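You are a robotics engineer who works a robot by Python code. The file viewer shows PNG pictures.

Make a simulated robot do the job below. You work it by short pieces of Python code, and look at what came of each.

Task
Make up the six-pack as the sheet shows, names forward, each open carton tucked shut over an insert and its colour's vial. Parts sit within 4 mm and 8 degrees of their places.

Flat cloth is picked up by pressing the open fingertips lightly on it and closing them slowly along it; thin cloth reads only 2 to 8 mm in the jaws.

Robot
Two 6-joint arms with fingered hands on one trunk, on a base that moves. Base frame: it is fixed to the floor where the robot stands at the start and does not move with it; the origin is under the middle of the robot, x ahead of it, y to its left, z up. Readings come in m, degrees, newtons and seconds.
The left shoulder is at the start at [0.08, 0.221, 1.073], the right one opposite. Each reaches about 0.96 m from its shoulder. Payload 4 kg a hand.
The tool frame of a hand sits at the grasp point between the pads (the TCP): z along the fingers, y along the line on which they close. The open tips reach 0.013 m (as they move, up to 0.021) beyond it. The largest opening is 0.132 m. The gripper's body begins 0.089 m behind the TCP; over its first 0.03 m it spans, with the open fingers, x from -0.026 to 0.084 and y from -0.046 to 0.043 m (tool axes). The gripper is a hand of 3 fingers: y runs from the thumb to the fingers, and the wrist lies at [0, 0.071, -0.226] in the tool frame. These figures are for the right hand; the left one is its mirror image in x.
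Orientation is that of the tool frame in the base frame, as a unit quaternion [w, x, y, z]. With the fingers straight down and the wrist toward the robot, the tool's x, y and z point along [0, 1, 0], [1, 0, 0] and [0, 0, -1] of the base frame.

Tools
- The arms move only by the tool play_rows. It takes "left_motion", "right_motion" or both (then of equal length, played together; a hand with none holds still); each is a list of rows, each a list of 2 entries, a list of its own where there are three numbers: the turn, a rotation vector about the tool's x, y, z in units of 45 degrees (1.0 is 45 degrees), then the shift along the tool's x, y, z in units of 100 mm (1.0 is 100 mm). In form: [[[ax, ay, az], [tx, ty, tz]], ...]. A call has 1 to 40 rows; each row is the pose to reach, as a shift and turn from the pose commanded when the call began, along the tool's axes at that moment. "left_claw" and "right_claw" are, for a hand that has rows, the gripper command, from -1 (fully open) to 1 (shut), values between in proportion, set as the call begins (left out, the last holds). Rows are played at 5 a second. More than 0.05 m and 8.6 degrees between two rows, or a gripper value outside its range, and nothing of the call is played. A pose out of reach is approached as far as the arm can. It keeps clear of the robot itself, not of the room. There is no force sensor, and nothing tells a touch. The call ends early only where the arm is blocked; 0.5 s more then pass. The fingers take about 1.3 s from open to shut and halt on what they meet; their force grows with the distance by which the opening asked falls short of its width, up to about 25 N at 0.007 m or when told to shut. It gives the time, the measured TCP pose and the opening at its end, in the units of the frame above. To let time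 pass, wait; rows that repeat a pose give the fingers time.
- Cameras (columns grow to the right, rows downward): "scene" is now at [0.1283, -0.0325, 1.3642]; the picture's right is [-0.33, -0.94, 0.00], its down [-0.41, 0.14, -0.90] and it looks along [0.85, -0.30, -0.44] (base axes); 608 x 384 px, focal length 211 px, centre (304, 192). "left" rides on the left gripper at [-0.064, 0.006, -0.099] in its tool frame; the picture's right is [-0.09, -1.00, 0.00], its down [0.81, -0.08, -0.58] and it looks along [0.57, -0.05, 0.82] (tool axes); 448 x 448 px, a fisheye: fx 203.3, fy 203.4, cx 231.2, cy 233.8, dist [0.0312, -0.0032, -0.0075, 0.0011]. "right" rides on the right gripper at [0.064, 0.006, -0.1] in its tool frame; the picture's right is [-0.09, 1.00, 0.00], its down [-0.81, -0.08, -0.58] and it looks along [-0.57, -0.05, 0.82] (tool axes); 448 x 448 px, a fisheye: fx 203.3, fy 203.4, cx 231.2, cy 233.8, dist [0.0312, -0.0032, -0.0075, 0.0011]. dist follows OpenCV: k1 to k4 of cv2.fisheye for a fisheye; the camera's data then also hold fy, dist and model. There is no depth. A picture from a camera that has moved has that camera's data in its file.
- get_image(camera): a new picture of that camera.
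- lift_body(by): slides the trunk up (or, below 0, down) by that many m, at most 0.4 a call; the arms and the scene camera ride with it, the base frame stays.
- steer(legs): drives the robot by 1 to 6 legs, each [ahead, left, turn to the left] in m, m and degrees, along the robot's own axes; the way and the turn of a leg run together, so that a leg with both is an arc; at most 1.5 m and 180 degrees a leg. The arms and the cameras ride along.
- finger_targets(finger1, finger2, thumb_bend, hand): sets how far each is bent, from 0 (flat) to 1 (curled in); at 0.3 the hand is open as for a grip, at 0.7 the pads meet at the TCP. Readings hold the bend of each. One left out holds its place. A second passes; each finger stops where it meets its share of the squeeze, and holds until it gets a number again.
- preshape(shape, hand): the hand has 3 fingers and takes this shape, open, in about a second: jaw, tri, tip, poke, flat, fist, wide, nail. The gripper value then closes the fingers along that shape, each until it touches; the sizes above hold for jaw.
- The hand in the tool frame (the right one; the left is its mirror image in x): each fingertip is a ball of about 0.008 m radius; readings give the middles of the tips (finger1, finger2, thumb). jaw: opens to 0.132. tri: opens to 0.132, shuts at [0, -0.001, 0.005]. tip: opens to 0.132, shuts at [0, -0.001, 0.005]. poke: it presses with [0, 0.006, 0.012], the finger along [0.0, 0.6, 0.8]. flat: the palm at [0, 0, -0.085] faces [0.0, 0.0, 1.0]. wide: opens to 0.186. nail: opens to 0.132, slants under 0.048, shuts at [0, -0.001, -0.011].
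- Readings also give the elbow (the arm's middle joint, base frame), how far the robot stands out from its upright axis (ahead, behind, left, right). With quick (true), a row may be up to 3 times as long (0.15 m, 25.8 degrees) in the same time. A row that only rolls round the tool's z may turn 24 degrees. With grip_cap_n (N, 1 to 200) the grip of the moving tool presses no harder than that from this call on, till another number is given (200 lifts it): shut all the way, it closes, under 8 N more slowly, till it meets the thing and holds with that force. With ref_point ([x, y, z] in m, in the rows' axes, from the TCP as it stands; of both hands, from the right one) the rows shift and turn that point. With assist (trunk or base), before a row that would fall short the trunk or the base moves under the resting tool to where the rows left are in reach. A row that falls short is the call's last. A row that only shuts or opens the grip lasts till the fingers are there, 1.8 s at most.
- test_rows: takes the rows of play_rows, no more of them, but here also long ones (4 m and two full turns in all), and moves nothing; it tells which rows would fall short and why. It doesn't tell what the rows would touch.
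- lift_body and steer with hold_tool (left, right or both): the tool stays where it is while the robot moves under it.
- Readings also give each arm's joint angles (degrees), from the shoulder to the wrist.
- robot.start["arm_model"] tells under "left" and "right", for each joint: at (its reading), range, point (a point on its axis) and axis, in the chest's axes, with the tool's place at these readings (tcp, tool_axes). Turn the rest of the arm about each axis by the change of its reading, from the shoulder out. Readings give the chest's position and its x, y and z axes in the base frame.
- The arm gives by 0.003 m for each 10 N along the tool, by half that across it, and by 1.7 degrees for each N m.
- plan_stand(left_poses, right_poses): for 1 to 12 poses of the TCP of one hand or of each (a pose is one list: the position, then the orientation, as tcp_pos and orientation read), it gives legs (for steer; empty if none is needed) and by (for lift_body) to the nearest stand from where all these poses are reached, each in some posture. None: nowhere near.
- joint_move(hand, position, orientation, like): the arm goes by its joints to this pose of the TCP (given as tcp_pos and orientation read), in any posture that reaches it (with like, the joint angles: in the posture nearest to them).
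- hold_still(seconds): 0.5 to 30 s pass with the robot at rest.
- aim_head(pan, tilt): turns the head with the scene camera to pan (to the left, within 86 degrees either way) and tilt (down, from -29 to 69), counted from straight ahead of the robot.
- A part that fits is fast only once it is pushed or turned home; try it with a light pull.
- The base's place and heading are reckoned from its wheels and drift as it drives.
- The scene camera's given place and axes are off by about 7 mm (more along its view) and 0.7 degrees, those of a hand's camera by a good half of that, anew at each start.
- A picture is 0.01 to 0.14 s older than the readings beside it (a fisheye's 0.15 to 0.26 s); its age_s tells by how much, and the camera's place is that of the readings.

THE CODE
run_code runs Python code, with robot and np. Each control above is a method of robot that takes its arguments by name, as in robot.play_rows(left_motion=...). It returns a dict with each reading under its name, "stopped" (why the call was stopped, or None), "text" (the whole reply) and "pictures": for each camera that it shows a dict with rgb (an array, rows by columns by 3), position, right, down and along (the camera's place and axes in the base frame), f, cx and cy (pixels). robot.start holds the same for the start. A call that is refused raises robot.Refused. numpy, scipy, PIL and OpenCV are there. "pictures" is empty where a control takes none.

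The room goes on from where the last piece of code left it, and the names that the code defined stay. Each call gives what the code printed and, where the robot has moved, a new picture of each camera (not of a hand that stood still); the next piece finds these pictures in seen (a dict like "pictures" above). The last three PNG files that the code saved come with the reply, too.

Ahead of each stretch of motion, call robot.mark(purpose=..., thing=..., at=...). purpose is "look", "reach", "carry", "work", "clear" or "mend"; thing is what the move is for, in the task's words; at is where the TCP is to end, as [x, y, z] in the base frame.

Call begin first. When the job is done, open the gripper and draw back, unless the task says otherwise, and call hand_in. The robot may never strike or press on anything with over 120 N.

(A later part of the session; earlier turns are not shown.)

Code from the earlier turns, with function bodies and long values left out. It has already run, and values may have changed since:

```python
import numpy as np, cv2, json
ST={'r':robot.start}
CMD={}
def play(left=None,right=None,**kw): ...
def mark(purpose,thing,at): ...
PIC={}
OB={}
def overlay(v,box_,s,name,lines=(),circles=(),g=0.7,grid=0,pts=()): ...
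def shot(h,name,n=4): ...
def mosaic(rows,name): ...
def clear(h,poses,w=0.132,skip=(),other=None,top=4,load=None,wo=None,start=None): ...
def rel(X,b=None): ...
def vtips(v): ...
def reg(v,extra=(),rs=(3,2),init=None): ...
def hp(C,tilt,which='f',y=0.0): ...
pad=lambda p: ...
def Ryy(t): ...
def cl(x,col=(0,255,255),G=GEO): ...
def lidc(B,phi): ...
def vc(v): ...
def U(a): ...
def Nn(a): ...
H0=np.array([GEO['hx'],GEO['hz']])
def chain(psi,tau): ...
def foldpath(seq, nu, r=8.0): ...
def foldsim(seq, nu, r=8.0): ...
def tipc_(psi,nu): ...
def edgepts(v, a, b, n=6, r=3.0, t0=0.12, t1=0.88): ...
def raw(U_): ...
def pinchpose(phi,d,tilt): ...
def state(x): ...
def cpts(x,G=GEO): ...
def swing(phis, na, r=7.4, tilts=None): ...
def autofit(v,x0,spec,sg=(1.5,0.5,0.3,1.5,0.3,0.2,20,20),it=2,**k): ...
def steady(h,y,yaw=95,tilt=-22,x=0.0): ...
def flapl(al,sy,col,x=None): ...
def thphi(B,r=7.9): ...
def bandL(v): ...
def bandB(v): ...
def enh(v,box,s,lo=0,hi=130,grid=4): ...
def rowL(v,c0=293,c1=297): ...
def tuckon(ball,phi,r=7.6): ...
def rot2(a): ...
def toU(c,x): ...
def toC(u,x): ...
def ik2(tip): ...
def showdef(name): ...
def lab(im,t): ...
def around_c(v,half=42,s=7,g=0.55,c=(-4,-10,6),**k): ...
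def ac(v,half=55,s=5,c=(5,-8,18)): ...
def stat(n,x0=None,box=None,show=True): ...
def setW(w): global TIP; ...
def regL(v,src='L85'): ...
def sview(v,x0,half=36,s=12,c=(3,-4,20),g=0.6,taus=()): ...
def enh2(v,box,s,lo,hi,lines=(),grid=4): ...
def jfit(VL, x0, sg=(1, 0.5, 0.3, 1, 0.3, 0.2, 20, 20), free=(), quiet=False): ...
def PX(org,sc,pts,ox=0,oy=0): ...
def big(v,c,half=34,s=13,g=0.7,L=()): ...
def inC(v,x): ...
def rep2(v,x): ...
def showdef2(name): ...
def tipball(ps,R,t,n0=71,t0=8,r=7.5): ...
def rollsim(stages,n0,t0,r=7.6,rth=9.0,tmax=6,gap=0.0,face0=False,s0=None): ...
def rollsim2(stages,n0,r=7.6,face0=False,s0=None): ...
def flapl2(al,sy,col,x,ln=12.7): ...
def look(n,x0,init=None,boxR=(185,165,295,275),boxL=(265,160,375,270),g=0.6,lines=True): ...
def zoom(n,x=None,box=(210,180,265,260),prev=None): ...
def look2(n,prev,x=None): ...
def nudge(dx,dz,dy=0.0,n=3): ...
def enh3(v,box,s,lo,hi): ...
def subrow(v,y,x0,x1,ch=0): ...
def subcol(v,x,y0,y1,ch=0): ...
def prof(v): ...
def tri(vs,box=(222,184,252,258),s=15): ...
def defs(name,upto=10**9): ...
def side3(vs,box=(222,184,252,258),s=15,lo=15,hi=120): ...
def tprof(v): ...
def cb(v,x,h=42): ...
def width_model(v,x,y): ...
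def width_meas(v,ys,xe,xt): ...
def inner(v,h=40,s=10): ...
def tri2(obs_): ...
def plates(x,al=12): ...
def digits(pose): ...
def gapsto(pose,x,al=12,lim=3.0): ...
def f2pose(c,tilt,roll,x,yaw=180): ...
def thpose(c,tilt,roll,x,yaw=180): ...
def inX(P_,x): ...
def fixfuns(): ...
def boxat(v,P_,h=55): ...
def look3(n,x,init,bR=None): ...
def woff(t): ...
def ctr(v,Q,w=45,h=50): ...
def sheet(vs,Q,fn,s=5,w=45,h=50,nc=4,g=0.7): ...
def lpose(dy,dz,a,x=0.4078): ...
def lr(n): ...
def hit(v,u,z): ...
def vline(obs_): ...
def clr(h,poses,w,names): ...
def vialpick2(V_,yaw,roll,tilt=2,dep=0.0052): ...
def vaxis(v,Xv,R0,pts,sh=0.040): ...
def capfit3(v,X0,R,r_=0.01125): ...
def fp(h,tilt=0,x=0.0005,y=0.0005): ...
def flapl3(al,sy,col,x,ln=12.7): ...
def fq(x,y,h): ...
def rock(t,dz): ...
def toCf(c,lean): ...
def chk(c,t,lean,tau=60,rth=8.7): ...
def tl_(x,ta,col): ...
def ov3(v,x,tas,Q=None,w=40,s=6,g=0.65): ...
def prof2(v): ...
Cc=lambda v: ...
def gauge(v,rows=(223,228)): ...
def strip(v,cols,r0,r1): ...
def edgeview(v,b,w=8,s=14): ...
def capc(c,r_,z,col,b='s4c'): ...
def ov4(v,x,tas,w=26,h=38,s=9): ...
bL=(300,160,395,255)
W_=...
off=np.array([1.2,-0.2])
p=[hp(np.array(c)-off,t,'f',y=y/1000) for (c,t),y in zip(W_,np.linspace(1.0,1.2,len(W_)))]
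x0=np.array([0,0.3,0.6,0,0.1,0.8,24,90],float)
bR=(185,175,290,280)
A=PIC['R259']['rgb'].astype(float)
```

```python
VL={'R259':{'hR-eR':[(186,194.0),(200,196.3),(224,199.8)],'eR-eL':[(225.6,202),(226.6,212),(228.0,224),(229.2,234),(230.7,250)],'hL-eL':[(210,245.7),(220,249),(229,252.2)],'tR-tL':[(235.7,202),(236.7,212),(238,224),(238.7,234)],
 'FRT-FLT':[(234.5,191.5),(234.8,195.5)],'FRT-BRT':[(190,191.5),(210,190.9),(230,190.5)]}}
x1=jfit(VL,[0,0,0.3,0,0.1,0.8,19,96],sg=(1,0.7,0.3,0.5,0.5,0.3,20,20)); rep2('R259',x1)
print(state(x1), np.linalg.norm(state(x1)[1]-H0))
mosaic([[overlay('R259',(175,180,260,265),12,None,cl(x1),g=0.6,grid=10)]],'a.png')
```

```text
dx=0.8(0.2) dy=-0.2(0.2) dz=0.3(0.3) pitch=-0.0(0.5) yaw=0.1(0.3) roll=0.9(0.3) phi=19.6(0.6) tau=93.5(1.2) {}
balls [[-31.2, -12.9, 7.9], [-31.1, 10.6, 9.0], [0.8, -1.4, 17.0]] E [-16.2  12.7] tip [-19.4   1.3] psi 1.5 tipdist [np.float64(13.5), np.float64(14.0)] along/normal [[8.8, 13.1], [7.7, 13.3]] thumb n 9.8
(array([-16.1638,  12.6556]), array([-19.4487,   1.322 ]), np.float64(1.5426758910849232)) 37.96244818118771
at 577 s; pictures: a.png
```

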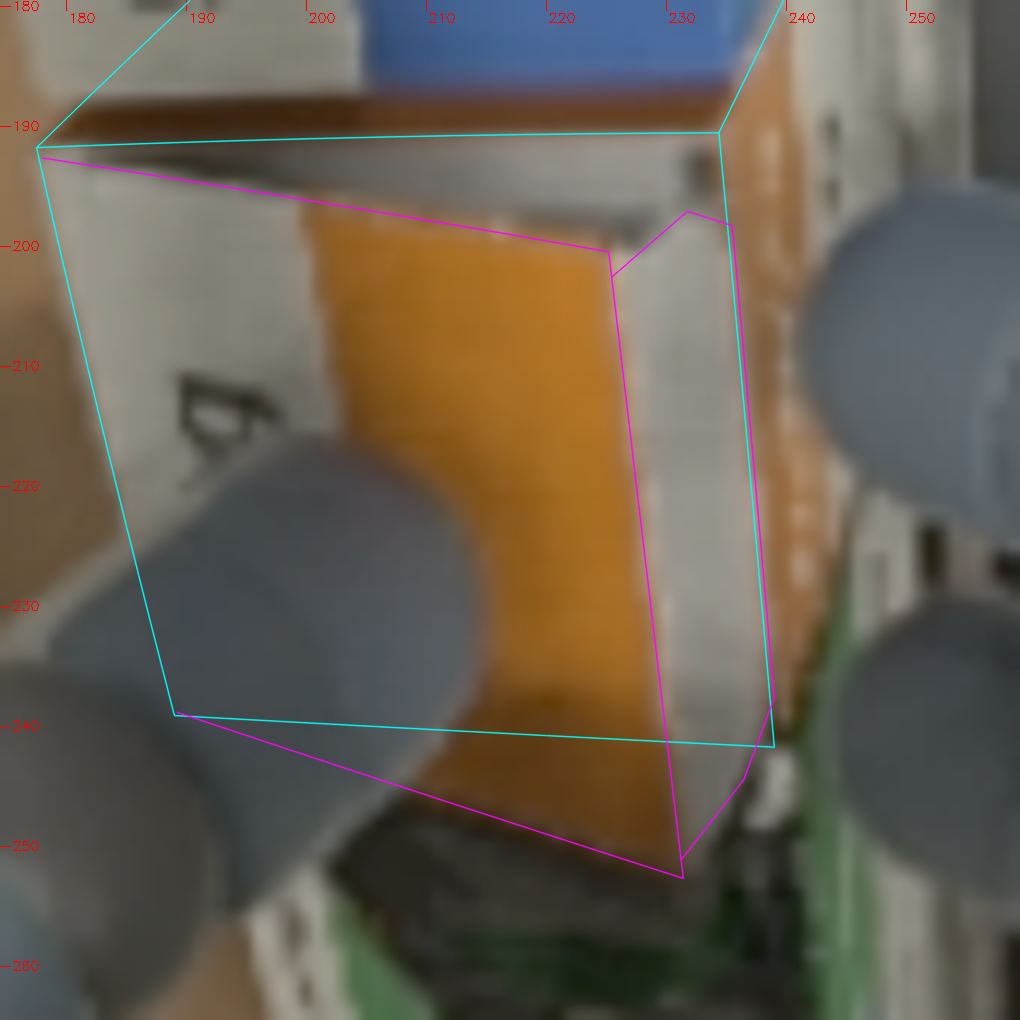

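```python
def edges(v,show=True):
    A=PIC[v]['rgb'].astype(float); out={}
    for rows in((194,197),(222,226)):
        a=A[rows[0]:rows[1]].mean(0)
        if show: print(v,rows,'c224 R',np.round(a[224:244,0]).astype(int).tolist(),'\n                    B',np.round(a[224:244,2]).astype(int).tolist())
mark('work','tuck flap of the orange carton',CMD['right'][0])
r=robot.finger_targets(finger1=0.688,finger2=0.688,hand='right'); ST['r']=r; print(r['right_fingertips'],r['right_bend'])
shot('right','R260',16); reg('R260',init='R259'); rep2('R260',x1); edges('R259'); edges('R260')
bb=(205,183,265,258)
mosaic([[overlay('R259',bb,14,None,g=0.7,grid=5),overlay('R260',bb,14,None,g=0.7,grid=5)]],'a.png')
```

```text
[[0.012, 0.012, 0.0052], [-0.0116, 0.01, 0.0052], [0.0005, -0.0169, 0.0038]] [0.68, 0.68, 0.66]
R260 t0=-1.8(0.2) r0=0.0(0.1) t1=-0.9(0.2) r1=0.2(0.1) t2=-0.5(0.1) r2=-0.2(0.1)
balls [[-26.9, -13.2, 9.5], [-24.9, 10.4, 9.7], [1.1, -1.7, 16.9]] E [-16.2  12.7] tip [-19.4   1.3] psi 1.5 tipdist [np.float64(11.1), np.float64(10.0)] along/normal [[6.0, 9.4], [5.3, 7.6]] thumb n 9.8
R259 (194, 197) c224 R [98, 99, 101, 101, 101, 101, 103, 87, 61, 50, 63, 94, 106, 108, 116, 123, 103, 99, 111, 93] 
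                    B [88, 89, 90, 90, 90, 90, 92, 77, 52, 37, 37, 46, 40, 34, 43, 51, 31, 35, 67, 69]
R259 (222, 226) c224 R [126, 128, 125, 119, 124, 127, 111, 107, 106, 106, 106, 110, 114, 122, 118, 102, 106, 125, 116, 104] 
                    B [9, 9, 12, 22, 58, 93, 94, 95, 94, 93, 93, 96, 96, 91, 66, 30, 27, 48, 42, 43]
R260 (194, 197) c224 R [86, 87, 88, 87, 87, 87, 86, 89, 70, 51, 48, 62, 88, 97, 101, 109, 126, 96, 88, 77] 
                    B [76, 77, 78, 78, 77, 77, 76, 80, 61, 43, 35, 35, 38, 31, 31, 45, 70, 49, 57, 64]
R260 (222, 226) c224 R [124, 126, 127, 127, 121, 119, 130, 104, 96, 95, 94, 94, 93, 97, 95, 83, 80, 81, 80, 75] 
                    B [9, 8, 8, 12, 20, 49, 94, 88, 86, 84, 84, 84, 81, 80, 66, 40, 31, 36, 42, 43]
at 578 s; pictures: scene, right, a.png
```

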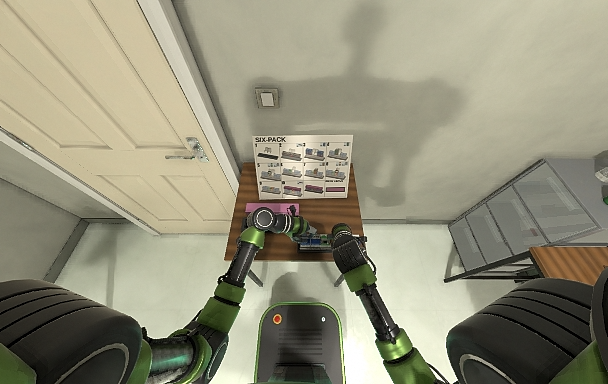

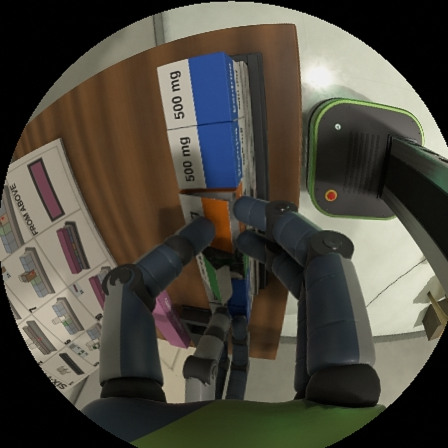

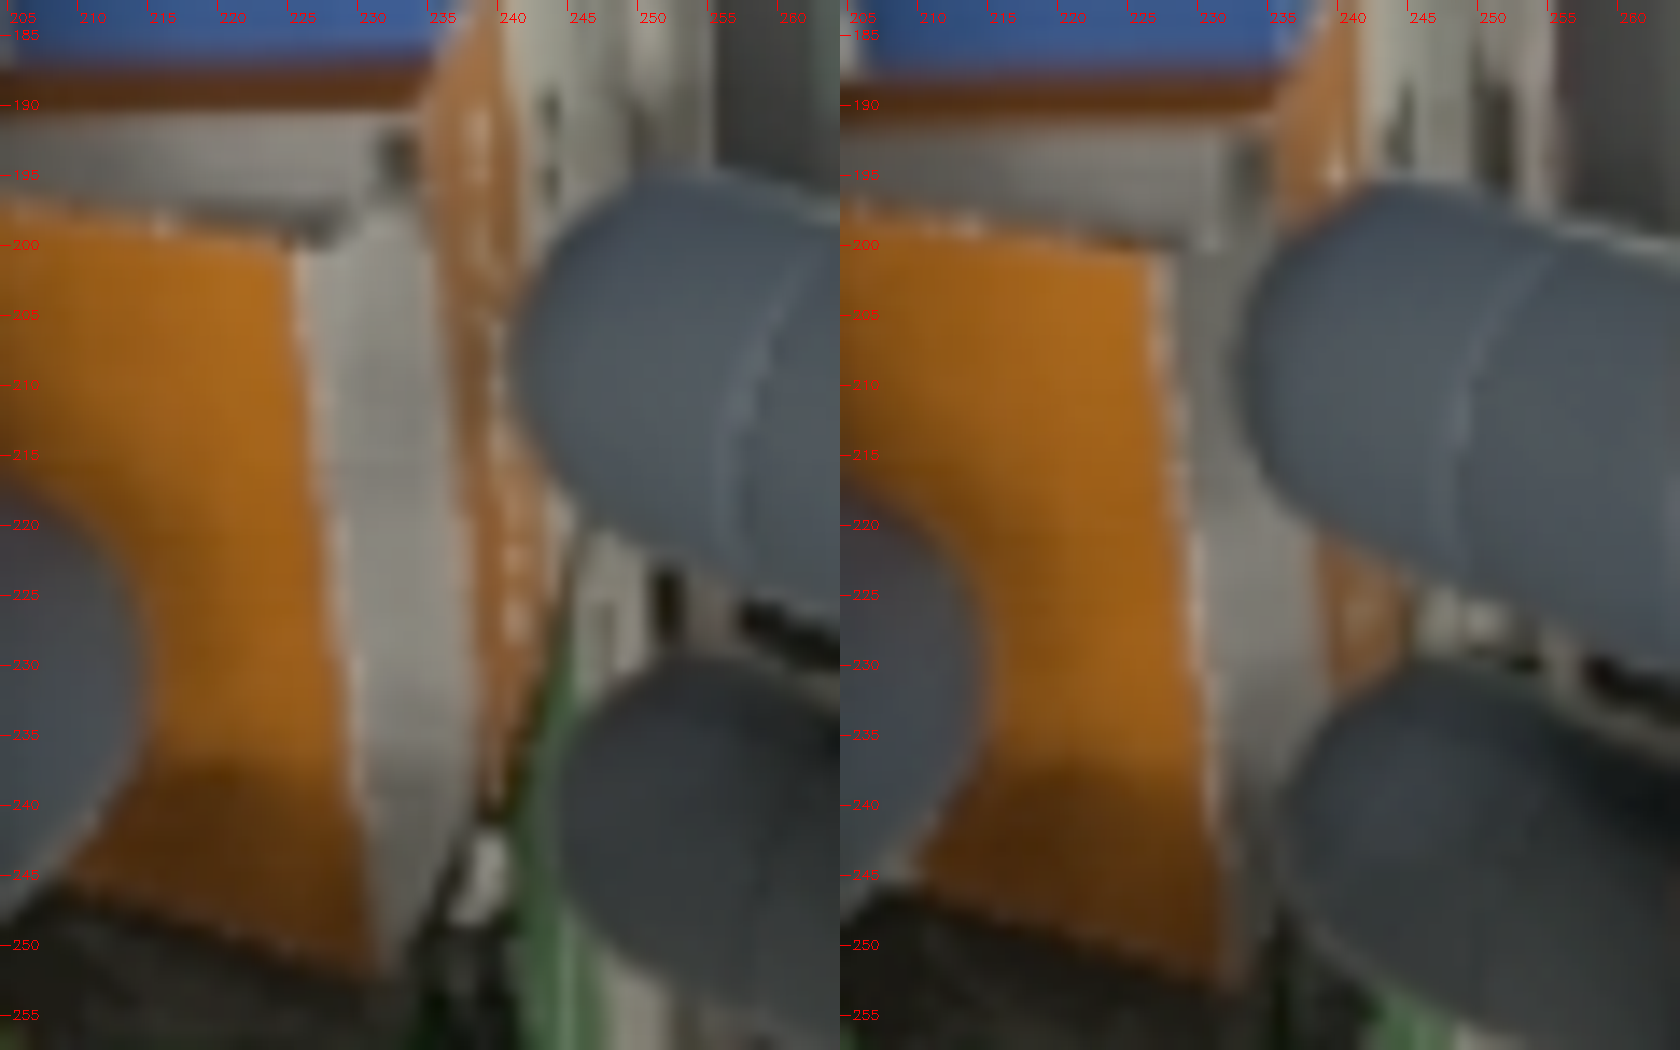

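```python
def cross(a,c0,c1,lev=None):
    s=a[c0:c1+1]; lo,hi=s[0],s[-1]; lev=(lo+hi)/2 if lev is None else lev
    for i in range(len(s)-1):
        if (s[i]-lev)*(s[i+1]-lev)<=0 and s[i]!=s[i+1]: return c0+i+(lev-s[i])/(s[i+1]-s[i])
def g3(v):
    A=PIC[v]['rgb'].astype(float); a=A[222:228].mean(0); b=A[193:197].mean(0); d=a[:,0]-a[:,2]; e=b[:,0]-b[:,2]
    lid=cross(d,224,233); wall=cross(d,234,241); rim=cross(e,231,238)
    print(v,'lid edge %.2f  orange starts %.2f  rim(top) %.2f  -> wall-rim %.2f  lid-rim %.2f'%(lid,wall,rim,wall-rim,lid-rim),' B',np.round(a[232:243,2]).astype(int).tolist(),'R',np.round(a[232:243,0]).astype(int).tolist())
r=robot.finger_targets(finger1=0.6905,finger2=0.6905,hand='right'); ST['r']=r; print(r['right_fingertips'],r['right_bend'])
shot('right','R261',20)
for v in('R259','R260','R261'): g3(v)
mosaic([[overlay('R260',bb,14,None,g=0.7,grid=5),overlay('R261',bb,14,None,g=0.7,grid=5)]],'a.png')
```

```text
[[0.0121, 0.0107, 0.0055], [-0.0117, 0.0102, 0.005], [0.0005, -0.0169, 0.0038]] [0.69, 0.69, 0.66]
R259 lid edge 228.12  orange starts 237.66  rim(top) 234.62  -> wall-rim 3.04  lid-rim -6.50  B [94, 93, 93, 96, 96, 90, 65, 30, 28, 52, 46] R [106, 106, 106, 109, 114, 120, 116, 100, 105, 127, 116]
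R260 lid edge 229.31  orange starts 238.07  rim(top) 235.57  -> wall-rim 2.50  lid-rim -6.25  B [85, 84, 82, 82, 81, 80, 66, 42, 30, 38, 42] R [96, 94, 92, 92, 92, 96, 94, 84, 80, 85, 85]
R261 lid edge 228.94  orange starts 237.85  rim(top) 235.25  -> wall-rim 2.60  lid-rim -6.30  B [88, 87, 87, 88, 85, 80, 66, 46, 35, 45, 47] R [99, 98, 98, 98, 95, 94, 88, 77, 70, 76, 72]
at 579 s; pictures: scene, a.png
```

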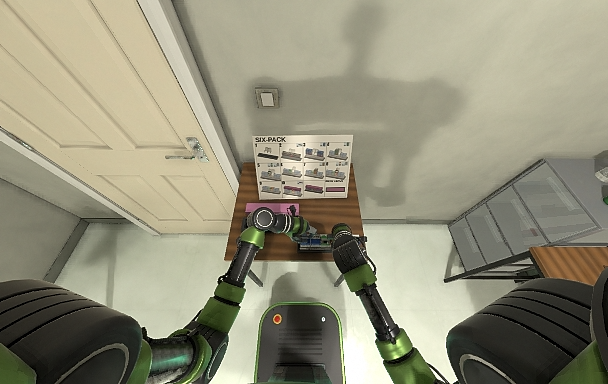

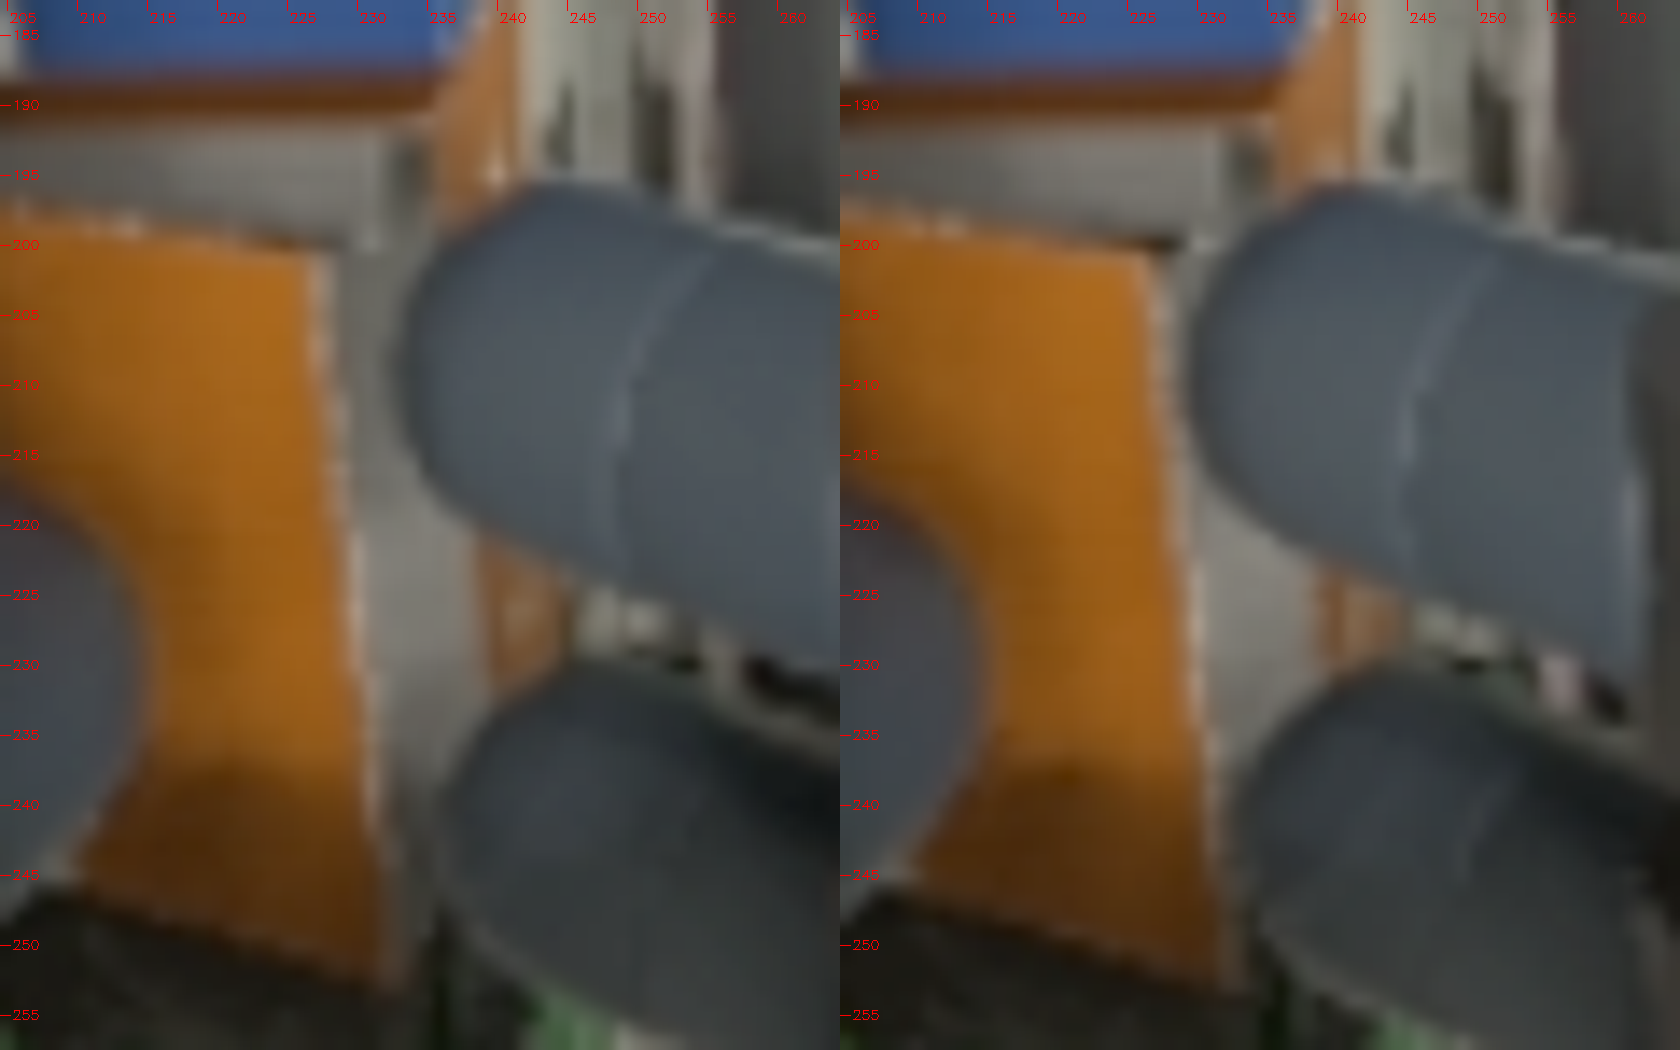

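```python
r=robot.finger_targets(finger1=0.655,finger2=0.655,hand='right'); ST['r']=r; print(r['right_fingertips'],r['right_bend'])
shot('right','R262',20)
for v in('R259','R262'): g3(v)
mosaic([[overlay('R259',bb,14,None,g=0.7,grid=5),overlay('R262',bb,14,None,g=0.7,grid=5)]],'a.png')
```

```text
[[0.0119, 0.0156, 0.0061], [-0.0123, 0.0164, 0.0055], [0.0005, -0.0169, 0.0038]] [0.65, 0.65, 0.66]
R259 lid edge 228.12  orange starts 237.66  rim(top) 234.62  -> wall-rim 3.04  lid-rim -6.50  B [94, 93, 93, 96, 96, 90, 65, 30, 28, 52, 46] R [106, 106, 106, 109, 114, 120, 116, 100, 105, 127, 116]
R262 lid edge 229.23  orange starts 238.26  rim(top) 235.54  -> wall-rim 2.72  lid-rim -6.31  B [93, 93, 93, 93, 94, 92, 76, 47, 31, 47, 44] R [104, 104, 104, 106, 108, 113, 112, 104, 100, 118, 116]
at 580 s; pictures: scene, right, a.png
```

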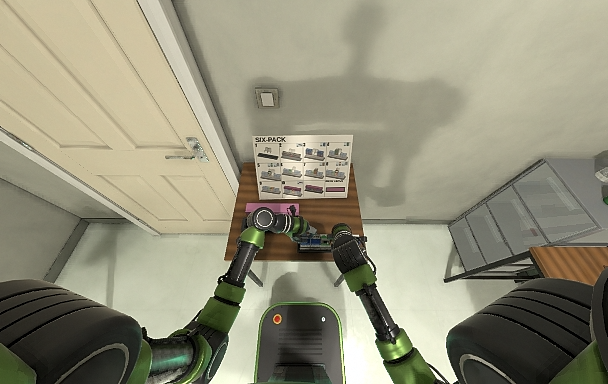

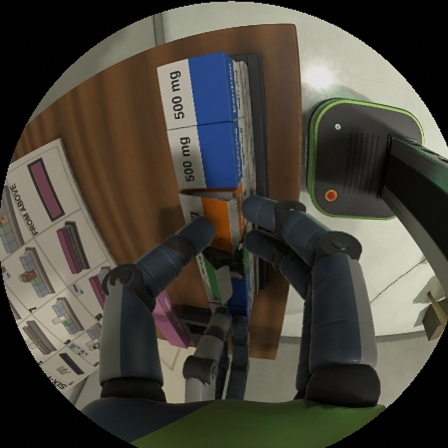

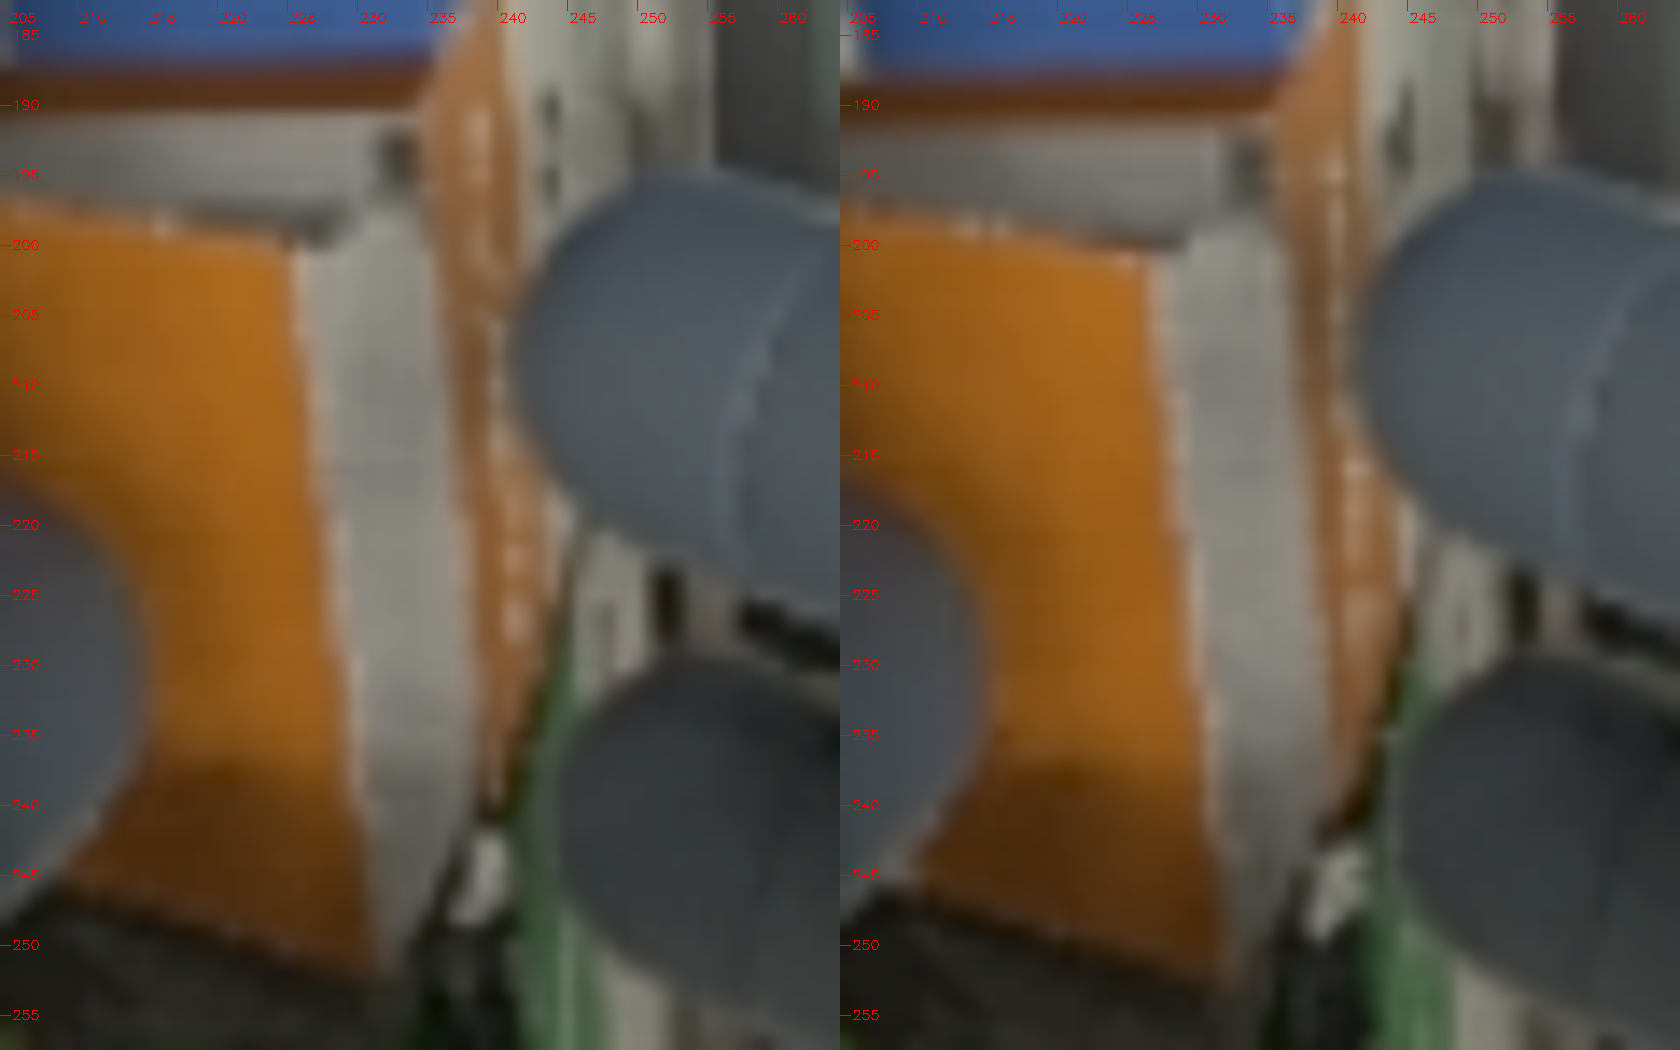

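```python
r=robot.finger_targets(finger1=0.693,finger2=0.693,hand='right'); ST['r']=r; print(r['right_fingertips'],r['right_bend'],r['time'])
def fcol(v):
    A=PIC[v]['rgb'].astype(float); a=A[207:212].mean(0); d=a[:,2]-a[:,0]
    b=A[240:244].mean(0); e=b[:,2]-b[:,0]
    print(v,'f1 B-R',np.round(d[224:238]).astype(int).tolist(),'R',np.round(a[224:238,0]).astype(int).tolist())
shot('right','R263',20)
for v in('R261','R263'): g3(v); fcol(v)
mosaic([[overlay('R261',bb,14,None,g=0.7,grid=5),overlay('R263',bb,14,None,g=0.7,grid=5)]],'a.png')
```

```text
[[0.0126, 0.0098, 0.0053], [-0.0116, 0.0096, 0.0044], [0.0005, -0.0169, 0.0038]] [0.69, 0.69, 0.66] 580.6
R261 lid edge 228.94  orange starts 237.85  rim(top) 235.25  -> wall-rim 2.60  lid-rim -6.30  B [88, 87, 87, 88, 85, 80, 66, 46, 35, 45, 47] R [99, 98, 98, 98, 95, 94, 88, 77, 70, 76, 72]
R261 f1 B-R [-128, -122, -102, -67, -33, -11, 1, 6, 9, 11, 12, 12, 13, 13] R [139, 136, 128, 124, 99, 64, 37, 36, 40, 42, 46, 48, 48, 48]
R263 lid edge 229.16  orange starts 237.77  rim(top) 235.42  -> wall-rim 2.35  lid-rim -6.26  B [85, 84, 82, 84, 84, 81, 66, 41, 33, 43, 46] R [96, 95, 94, 95, 95, 96, 90, 75, 70, 76, 74]
R263 f1 B-R [-129, -124, -108, -76, -40, -15, -1, 5, 9, 11, 12, 12, 13, 13] R [139, 137, 131, 128, 108, 77, 41, 37, 39, 42, 45, 48, 48, 48]
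at 581 s; pictures: scene, right, a.png
```

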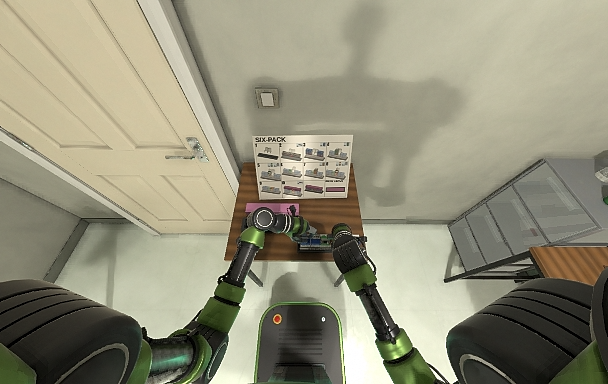

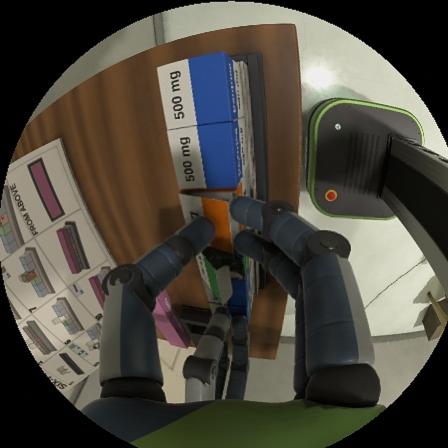

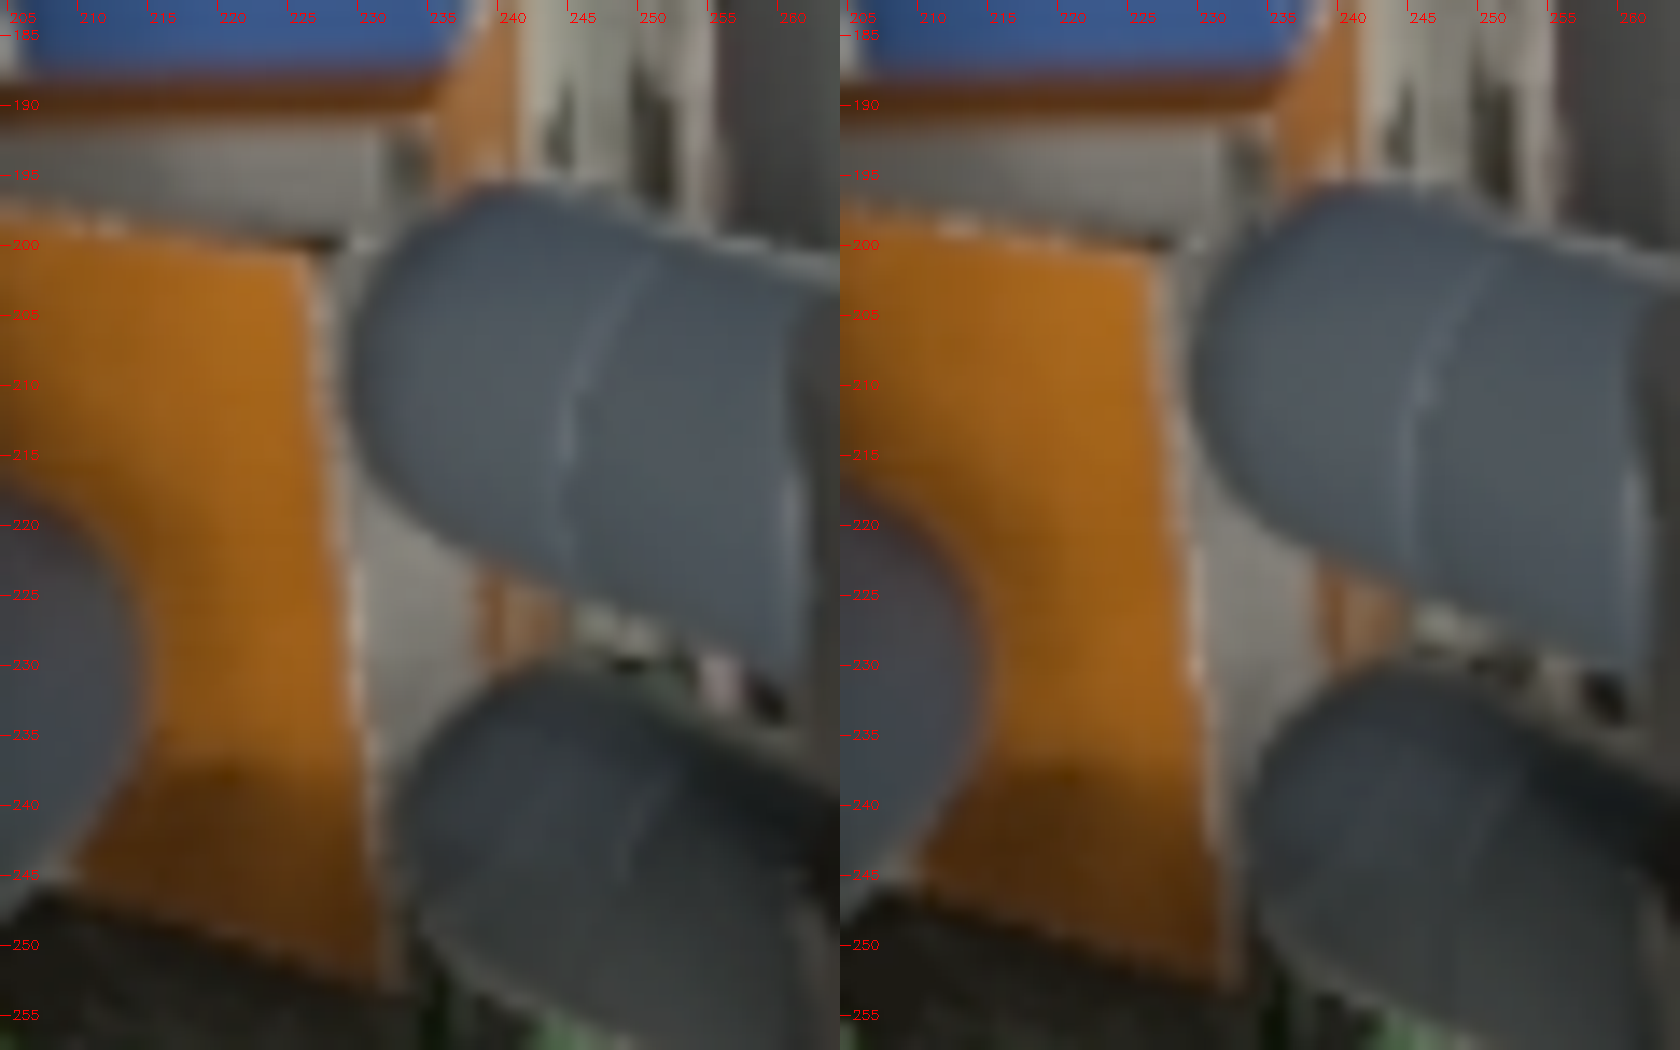

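```python
mark('work','lid of the orange carton',CMD['right'][0])
r=robot.finger_targets(thumb_bend=0.681,hand='right'); ST['r']=r; print(r['right_fingertips'],r['right_bend'],r['time'])
shot('right','R264',20); shot('left','L264',8)
for v in('R263','R264'):
    try: g3(v)
    except Exception as e: print(e)
bb=(195,183,260,258)
mosaic([[overlay('R263',bb,14,None,g=0.7,grid=5),overlay('R264',bb,14,None,g=0.7,grid=5)]],'a.png')
```

```text
[[0.0114, 0.0094, 0.005], [-0.0119, 0.0092, 0.005], [-0.0002, -0.0098, 0.0026]] [0.69, 0.69, 0.68] 581.9
R263 lid edge 229.16  orange starts 237.77  rim(top) 235.42  -> wall-rim 2.35  lid-rim -6.26  B [85, 84, 82, 84, 84, 81, 66, 41, 33, 43, 46] R [96, 95, 94, 95, 95, 96, 90, 75, 70, 76, 74]
R264 lid edge 225.23  orange starts 234.48  rim(top) 237.34  -> wall-rim -2.86  lid-rim -12.11  B [20, 49, 79, 78, 79, 78, 76, 71, 68, 58, 45] R [83, 90, 100, 89, 88, 87, 83, 78, 76, 70, 63]
at 582 s; pictures: scene, right, a.png
```

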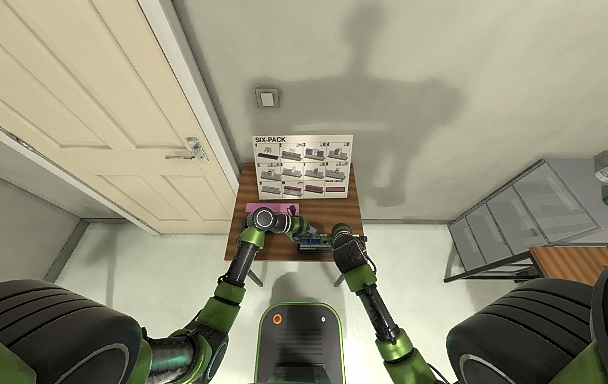

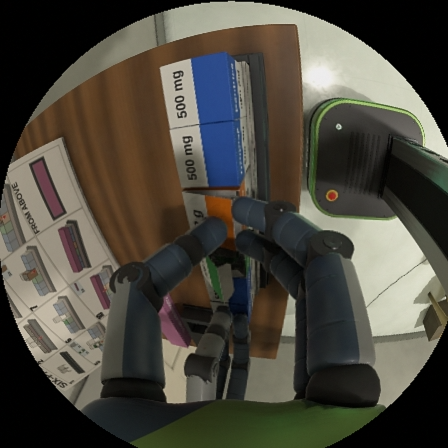

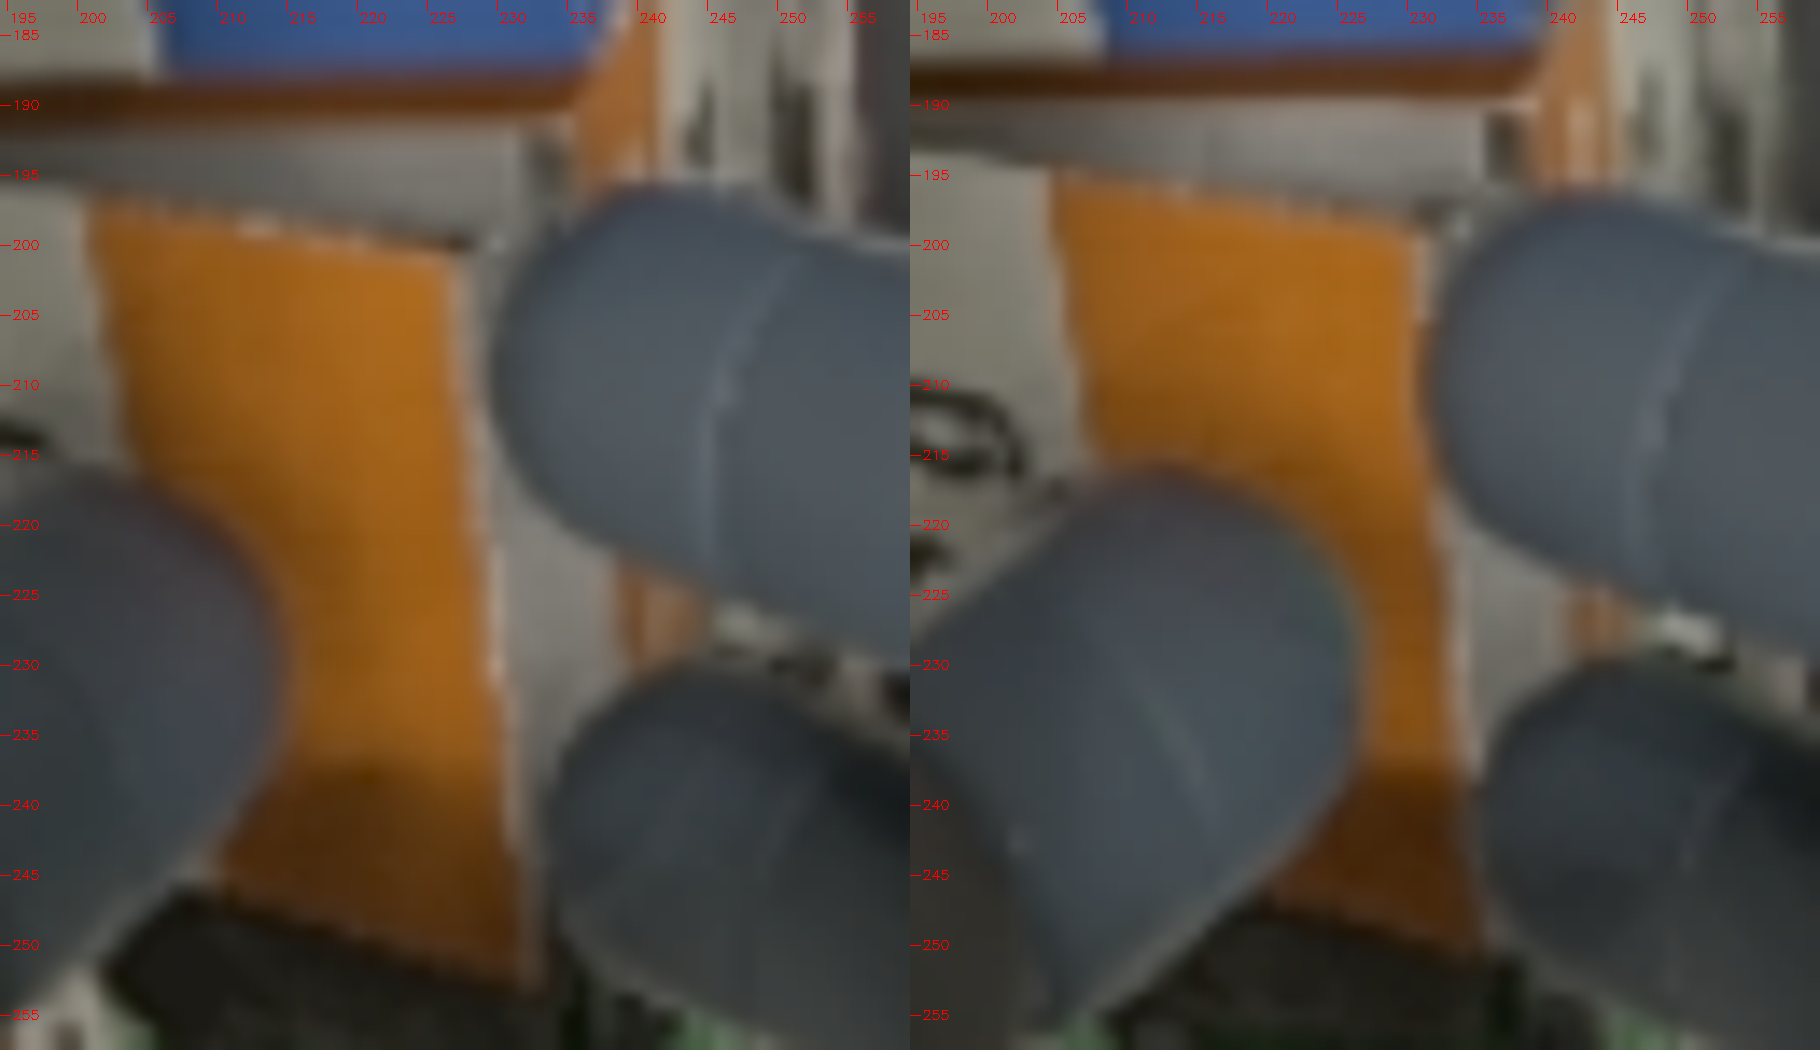

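```python
r=robot.finger_targets(thumb_bend=0.64,hand='right'); ST['r']=r; print(r['right_fingertips'],r['right_bend'],r['time'])
shot('right','R265',20); shot('left','L265',8)
def pr(v,c0=222,c1=244):
    A=PIC[v]['rgb'].astype(float)
    for rows in((191,195),(223,228)):
        a=A[rows[0]:rows[1]].mean(0); print(v,rows,'c%d R'%c0,np.round(a[c0:c1,0]).astype(int).tolist(),'\n                     B',np.round(a[c0:c1,2]).astype(int).tolist())
pr('R265')
mosaic([[overlay('R263',bb,14,None,g=0.7,grid=5),overlay('R265',bb,14,None,g=0.7,grid=5)]],'a.png')
```

```text
[[0.012, 0.0098, 0.0049], [-0.0119, 0.0103, 0.0052], [0.0003, -0.0186, 0.0037]] [0.69, 0.69, 0.64] 583.0
R265 (191, 195) c222 R [94, 95, 96, 96, 96, 95, 95, 95, 94, 94, 97, 83, 62, 64, 85, 102, 113, 122, 136, 122, 114, 124] 
                     B [68, 69, 70, 70, 70, 69, 69, 69, 69, 68, 71, 58, 36, 35, 44, 41, 36, 40, 54, 40, 39, 71]
R265 (223, 228) c222 R [131, 133, 129, 122, 133, 111, 101, 101, 99, 97, 94, 90, 88, 91, 81, 61, 55, 67, 64, 68, 77, 79] 
                     B [9, 12, 20, 42, 89, 91, 89, 90, 88, 86, 83, 80, 78, 82, 73, 54, 45, 48, 35, 34, 47, 51]
at 583 s; pictures: scene, right, a.png
```

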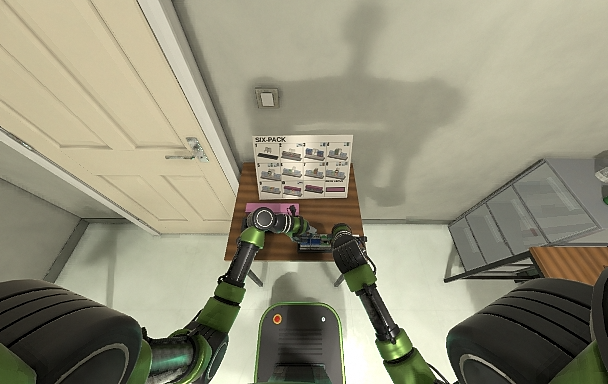

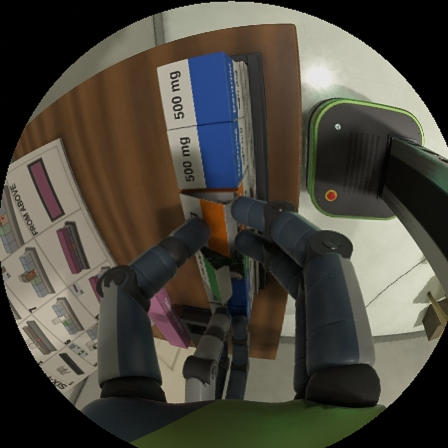

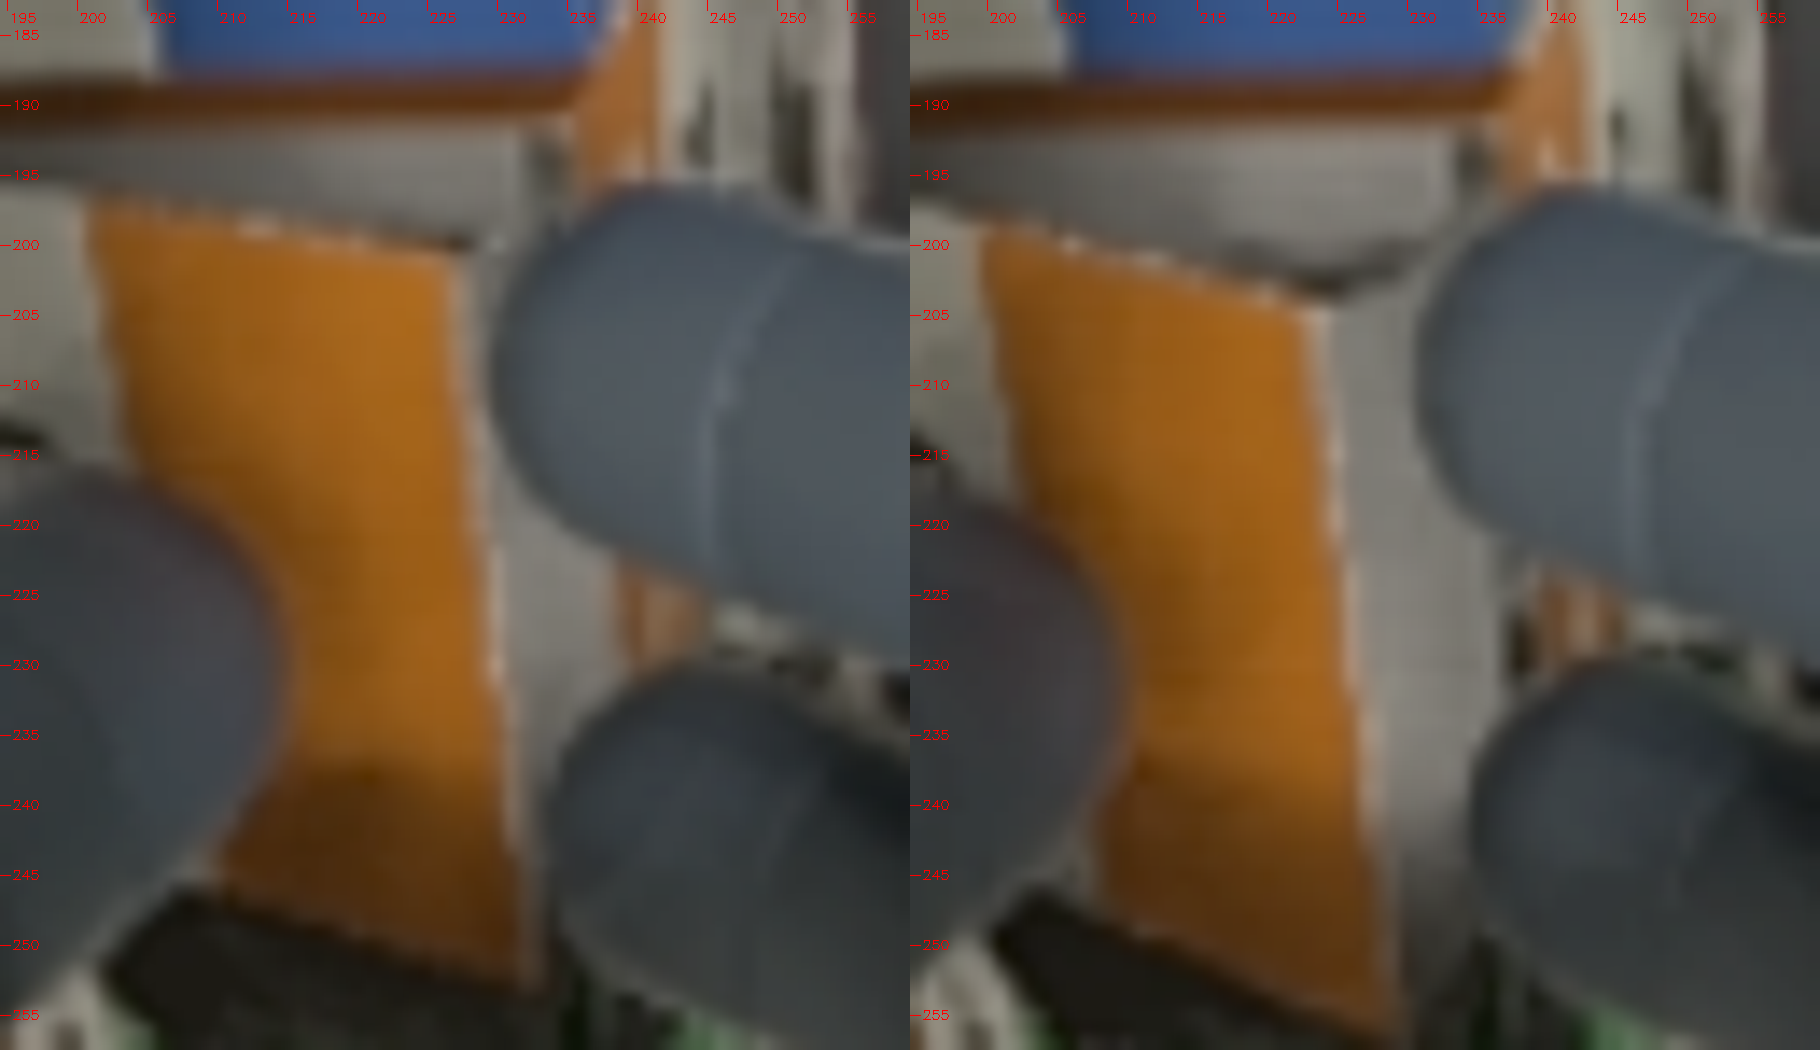

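```python
r=robot.finger_targets(thumb_bend=0.672,hand='right'); ST['r']=r; print(r['right_fingertips'],r['right_bend'],r['time'])
shot('right','R266',20)
pr('R266',224,246)
mosaic([[overlay('R264',bb,14,None,g=0.7,grid=5),overlay('R266',bb,14,None,g=0.7,grid=5)]],'a.png')
```

```text
[[0.012, 0.009, 0.0058], [-0.0126, 0.0095, 0.0047], [-0.0004, -0.0143, 0.0037]] [0.69, 0.69, 0.67] 584.4
R266 (191, 195) c224 R [94, 94, 94, 94, 94, 95, 94, 95, 95, 97, 89, 60, 60, 80, 101, 115, 120, 144, 126, 112, 116, 129] 
                     B [76, 76, 77, 77, 77, 78, 77, 78, 78, 80, 72, 42, 37, 42, 42, 38, 39, 67, 50, 40, 62, 99]
R266 (223, 228) c224 R [111, 115, 120, 122, 125, 127, 123, 115, 119, 105, 83, 81, 83, 86, 88, 88, 84, 66, 64, 70, 76, 65] 
                     B [6, 7, 8, 8, 8, 9, 14, 27, 65, 80, 71, 72, 74, 76, 78, 77, 66, 40, 33, 40, 48, 42]
at 584 s; pictures: scene, right, a.png
```

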